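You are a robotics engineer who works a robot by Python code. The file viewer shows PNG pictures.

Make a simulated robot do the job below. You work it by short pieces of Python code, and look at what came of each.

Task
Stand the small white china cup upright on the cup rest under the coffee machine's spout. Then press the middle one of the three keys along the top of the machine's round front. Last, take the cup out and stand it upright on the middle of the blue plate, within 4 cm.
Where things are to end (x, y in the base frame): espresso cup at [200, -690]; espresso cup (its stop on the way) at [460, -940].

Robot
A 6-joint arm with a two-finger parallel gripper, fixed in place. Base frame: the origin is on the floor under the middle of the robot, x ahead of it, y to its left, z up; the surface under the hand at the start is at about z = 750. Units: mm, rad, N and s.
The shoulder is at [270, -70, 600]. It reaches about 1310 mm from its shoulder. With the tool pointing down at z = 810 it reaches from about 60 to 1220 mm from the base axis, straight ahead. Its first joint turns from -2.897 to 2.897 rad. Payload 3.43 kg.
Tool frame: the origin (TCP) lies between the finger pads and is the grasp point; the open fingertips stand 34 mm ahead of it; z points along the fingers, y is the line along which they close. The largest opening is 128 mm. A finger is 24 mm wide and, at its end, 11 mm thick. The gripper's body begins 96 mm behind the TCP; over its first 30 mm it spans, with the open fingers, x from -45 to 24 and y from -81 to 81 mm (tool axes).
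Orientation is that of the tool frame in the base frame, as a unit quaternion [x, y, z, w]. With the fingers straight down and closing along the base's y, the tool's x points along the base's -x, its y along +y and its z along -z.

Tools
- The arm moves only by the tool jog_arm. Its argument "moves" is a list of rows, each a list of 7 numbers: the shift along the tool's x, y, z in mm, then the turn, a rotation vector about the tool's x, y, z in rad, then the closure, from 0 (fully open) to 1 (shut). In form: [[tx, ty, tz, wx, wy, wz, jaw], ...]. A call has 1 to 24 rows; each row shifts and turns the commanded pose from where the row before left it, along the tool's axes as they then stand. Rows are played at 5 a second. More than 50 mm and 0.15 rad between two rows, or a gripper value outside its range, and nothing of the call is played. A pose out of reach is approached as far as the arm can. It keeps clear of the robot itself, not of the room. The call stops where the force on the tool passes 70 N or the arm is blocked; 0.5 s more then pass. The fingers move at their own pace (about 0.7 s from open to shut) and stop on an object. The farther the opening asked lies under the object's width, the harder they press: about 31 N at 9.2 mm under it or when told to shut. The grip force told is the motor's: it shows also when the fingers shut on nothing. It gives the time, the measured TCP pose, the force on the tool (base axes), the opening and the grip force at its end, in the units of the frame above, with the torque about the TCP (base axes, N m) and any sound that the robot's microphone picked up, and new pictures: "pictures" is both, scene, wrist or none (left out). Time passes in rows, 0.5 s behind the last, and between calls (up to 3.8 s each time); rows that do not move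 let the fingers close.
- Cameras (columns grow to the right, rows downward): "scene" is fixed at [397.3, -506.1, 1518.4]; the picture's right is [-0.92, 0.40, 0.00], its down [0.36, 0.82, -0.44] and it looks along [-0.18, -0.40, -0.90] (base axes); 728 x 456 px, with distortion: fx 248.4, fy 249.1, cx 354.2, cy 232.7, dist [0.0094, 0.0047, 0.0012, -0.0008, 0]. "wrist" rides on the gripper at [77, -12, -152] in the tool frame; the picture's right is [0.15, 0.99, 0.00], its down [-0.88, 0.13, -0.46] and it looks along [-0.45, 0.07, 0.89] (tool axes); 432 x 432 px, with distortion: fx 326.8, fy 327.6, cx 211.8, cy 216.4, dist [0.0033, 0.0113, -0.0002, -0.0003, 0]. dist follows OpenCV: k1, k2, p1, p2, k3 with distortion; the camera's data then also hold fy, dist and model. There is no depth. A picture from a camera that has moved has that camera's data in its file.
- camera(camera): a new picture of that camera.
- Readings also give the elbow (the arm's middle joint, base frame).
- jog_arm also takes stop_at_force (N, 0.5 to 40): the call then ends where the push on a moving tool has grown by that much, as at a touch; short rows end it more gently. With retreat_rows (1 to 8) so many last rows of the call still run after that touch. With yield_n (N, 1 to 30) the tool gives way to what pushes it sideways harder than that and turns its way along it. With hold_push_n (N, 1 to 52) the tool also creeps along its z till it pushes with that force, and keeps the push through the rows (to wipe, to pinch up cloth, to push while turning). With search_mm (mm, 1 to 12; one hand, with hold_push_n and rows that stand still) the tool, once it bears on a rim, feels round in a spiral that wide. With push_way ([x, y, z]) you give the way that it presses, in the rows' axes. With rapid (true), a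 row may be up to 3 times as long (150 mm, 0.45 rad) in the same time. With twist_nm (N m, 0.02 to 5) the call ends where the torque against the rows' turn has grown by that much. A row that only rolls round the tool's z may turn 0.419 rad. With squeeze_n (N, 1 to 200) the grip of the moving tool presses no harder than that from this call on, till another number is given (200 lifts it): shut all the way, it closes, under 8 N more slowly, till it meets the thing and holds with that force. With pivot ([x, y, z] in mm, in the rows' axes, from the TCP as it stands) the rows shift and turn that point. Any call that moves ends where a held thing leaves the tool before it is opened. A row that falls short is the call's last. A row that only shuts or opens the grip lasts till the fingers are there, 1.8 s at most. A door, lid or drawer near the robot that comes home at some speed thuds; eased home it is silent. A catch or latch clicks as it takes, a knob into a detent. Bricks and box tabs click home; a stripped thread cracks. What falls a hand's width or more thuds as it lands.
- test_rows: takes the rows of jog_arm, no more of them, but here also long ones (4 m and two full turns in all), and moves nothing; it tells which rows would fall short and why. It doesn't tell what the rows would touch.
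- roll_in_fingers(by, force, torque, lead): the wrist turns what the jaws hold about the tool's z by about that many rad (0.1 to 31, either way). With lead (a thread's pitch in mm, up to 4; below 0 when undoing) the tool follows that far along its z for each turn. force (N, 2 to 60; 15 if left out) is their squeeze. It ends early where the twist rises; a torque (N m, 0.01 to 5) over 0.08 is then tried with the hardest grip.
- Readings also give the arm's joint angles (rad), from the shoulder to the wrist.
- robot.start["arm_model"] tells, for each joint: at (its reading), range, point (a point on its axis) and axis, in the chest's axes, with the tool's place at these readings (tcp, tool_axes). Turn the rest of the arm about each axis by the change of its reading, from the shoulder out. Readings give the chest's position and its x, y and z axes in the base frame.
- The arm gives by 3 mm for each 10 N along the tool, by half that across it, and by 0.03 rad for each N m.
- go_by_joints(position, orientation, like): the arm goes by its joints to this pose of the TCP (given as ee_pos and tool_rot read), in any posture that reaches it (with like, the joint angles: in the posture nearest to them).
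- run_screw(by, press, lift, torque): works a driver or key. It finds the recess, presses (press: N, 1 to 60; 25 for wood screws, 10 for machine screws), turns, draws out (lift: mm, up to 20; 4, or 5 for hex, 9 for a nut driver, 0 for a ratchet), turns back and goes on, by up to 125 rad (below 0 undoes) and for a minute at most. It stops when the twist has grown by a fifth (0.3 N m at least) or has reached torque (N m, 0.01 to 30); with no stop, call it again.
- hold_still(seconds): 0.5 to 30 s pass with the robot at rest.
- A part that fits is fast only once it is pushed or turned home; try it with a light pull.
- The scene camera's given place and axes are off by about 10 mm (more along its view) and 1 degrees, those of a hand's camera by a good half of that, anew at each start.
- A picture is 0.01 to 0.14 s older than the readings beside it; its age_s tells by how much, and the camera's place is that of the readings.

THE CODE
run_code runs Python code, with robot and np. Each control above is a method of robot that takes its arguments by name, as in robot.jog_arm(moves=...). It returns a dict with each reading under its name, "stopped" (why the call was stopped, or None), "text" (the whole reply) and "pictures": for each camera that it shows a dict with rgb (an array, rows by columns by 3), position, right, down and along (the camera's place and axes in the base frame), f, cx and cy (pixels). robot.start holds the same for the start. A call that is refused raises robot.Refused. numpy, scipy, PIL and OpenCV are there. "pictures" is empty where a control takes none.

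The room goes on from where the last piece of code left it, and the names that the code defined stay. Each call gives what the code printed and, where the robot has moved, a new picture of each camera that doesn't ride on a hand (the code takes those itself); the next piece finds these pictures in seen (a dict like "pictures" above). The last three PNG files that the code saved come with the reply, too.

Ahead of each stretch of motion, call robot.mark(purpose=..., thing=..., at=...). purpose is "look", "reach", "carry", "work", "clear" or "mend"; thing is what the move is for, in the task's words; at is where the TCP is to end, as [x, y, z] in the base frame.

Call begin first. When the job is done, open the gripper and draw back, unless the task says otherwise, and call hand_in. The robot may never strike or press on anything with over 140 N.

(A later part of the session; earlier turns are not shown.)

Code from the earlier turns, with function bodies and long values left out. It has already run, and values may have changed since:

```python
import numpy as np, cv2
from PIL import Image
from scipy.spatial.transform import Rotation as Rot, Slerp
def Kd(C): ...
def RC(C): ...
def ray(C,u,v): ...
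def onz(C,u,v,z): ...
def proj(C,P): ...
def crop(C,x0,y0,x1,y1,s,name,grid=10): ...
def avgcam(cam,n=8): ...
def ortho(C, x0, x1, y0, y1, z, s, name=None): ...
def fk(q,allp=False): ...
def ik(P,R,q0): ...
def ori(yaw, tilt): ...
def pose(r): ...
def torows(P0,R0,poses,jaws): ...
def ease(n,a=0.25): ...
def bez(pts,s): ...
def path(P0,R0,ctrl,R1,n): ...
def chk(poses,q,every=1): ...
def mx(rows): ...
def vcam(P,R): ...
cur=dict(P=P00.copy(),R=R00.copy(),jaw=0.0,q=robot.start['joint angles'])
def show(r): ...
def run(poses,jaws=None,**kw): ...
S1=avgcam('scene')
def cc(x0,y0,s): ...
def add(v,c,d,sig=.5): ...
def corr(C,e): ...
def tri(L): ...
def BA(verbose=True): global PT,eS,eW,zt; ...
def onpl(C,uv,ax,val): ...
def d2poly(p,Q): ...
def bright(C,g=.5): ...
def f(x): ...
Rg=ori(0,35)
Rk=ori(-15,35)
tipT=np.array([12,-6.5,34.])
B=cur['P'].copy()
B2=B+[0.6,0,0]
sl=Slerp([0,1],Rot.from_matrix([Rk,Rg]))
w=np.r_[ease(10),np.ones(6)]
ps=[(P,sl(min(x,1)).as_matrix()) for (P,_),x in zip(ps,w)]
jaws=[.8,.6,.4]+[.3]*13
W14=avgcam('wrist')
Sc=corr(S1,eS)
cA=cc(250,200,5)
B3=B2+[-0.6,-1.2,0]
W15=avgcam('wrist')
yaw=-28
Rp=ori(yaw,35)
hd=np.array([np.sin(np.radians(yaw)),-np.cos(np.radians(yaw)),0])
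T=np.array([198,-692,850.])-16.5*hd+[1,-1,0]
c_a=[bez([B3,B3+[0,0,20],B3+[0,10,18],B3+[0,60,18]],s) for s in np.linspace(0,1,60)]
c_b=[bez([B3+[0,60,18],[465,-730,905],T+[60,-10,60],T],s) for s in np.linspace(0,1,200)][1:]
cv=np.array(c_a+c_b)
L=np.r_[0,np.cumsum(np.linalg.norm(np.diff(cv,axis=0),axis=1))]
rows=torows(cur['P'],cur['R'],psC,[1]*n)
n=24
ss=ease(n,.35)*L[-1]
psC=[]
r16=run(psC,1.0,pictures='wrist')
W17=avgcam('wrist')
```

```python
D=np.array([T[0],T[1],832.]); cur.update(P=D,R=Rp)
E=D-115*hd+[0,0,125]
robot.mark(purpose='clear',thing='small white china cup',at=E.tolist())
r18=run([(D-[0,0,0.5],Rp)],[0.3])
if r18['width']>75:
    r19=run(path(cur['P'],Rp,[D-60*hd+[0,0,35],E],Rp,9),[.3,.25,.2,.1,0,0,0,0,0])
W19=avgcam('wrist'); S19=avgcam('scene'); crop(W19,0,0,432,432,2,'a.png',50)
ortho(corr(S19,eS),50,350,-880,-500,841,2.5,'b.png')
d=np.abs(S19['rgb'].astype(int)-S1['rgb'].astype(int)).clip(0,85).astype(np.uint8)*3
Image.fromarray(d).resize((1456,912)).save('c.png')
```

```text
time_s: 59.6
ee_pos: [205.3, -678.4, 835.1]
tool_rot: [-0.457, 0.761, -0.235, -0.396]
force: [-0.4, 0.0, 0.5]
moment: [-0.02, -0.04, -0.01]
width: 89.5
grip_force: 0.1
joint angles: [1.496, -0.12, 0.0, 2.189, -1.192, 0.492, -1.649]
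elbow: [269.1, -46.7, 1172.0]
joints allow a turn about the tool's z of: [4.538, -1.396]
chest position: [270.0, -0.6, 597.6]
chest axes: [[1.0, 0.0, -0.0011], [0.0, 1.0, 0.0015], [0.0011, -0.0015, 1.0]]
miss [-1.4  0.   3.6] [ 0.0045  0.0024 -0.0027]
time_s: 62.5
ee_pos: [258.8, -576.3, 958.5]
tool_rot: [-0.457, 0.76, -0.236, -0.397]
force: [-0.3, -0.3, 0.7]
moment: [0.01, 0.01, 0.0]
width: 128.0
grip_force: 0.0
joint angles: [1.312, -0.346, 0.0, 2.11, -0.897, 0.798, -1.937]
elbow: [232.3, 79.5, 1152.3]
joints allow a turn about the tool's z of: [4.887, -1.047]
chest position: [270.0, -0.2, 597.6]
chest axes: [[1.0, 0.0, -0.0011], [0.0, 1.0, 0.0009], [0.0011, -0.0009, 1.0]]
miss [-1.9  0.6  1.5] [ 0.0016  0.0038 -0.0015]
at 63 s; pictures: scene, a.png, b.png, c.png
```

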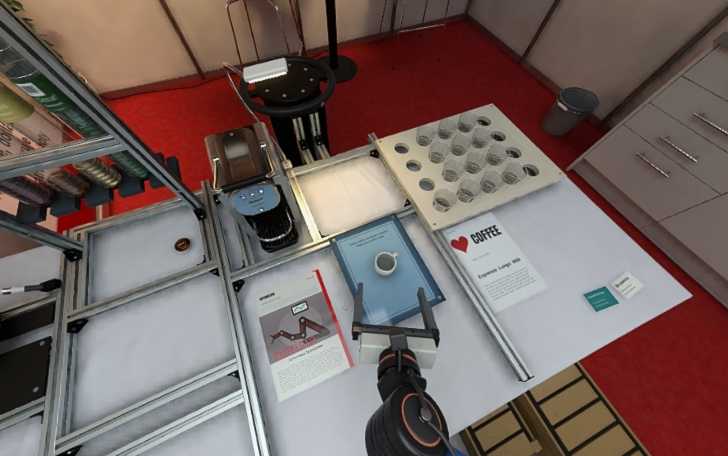

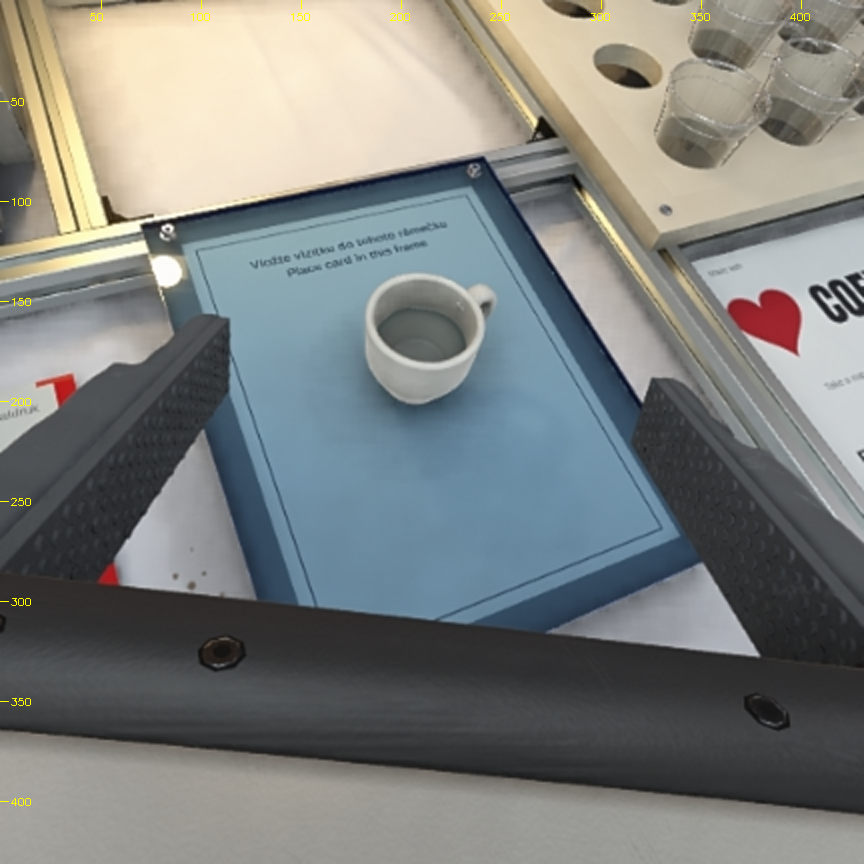

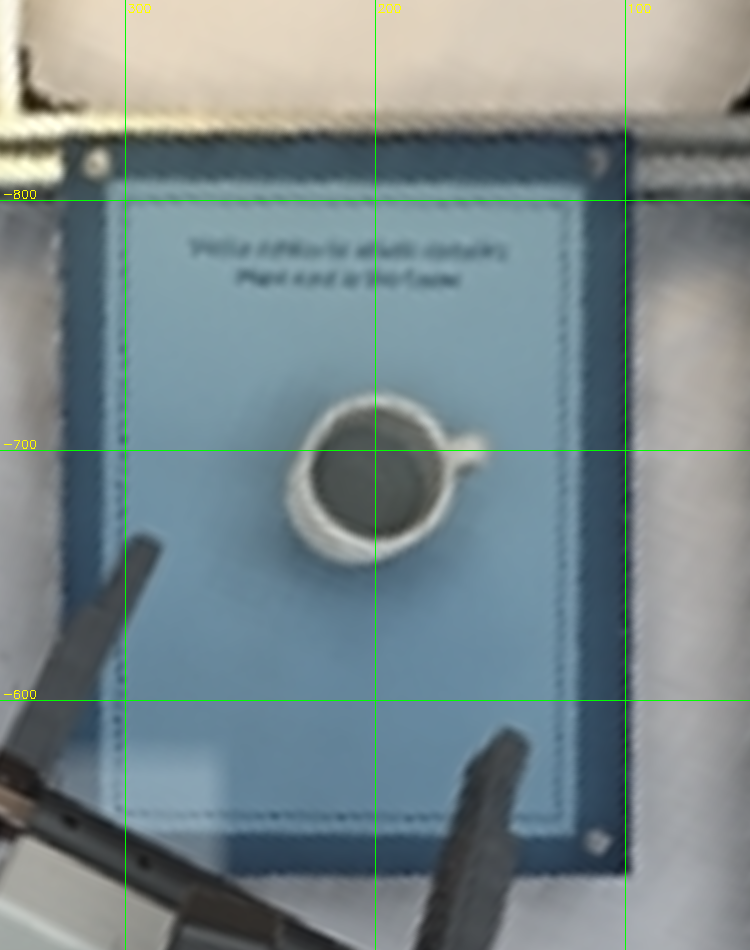

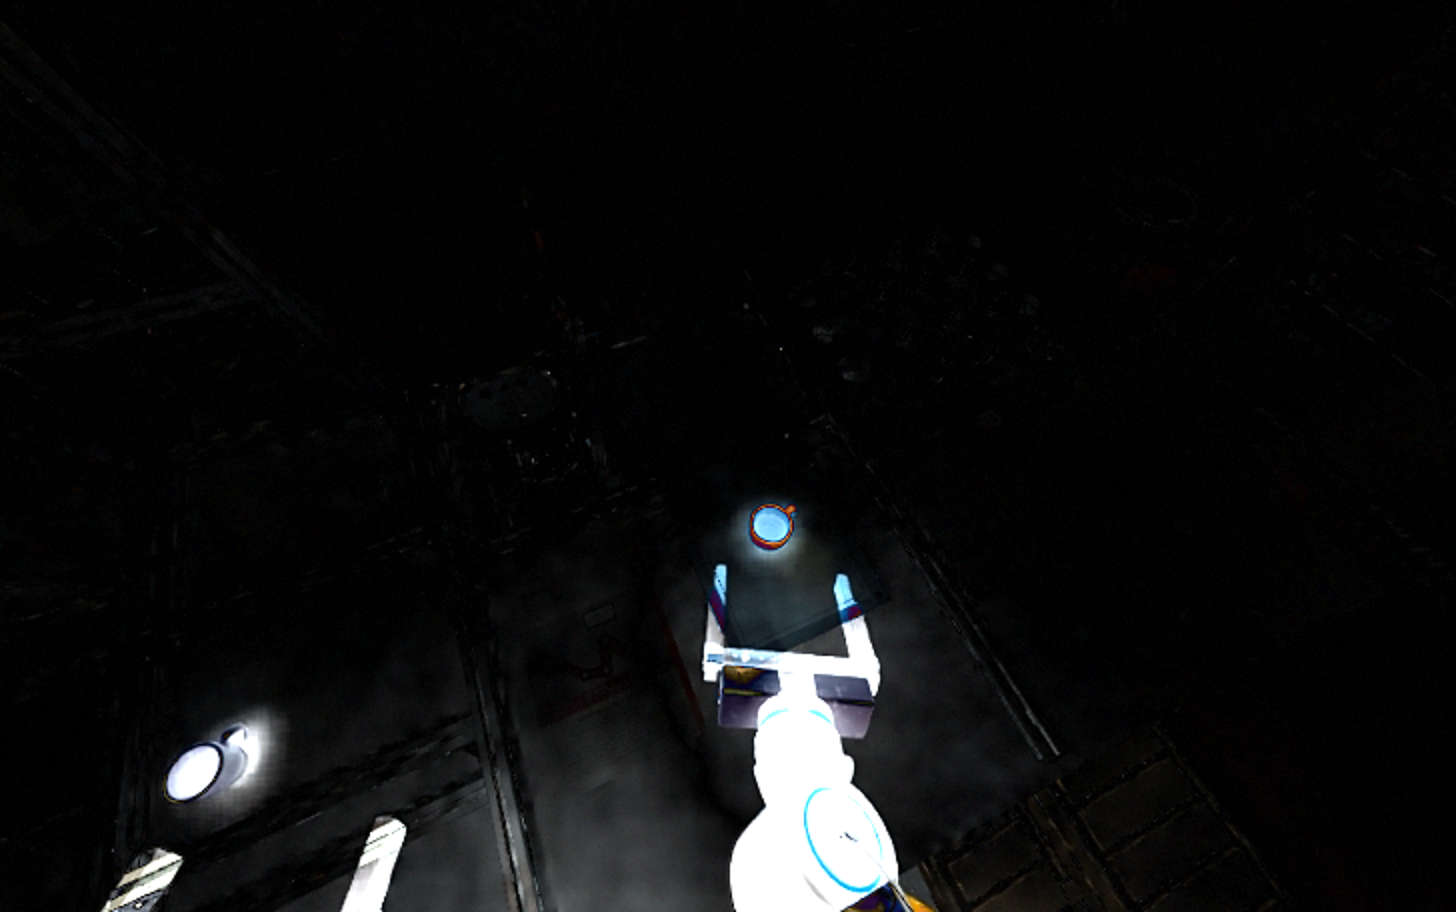

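Request:
hand_in()

```text
Handed in.
```

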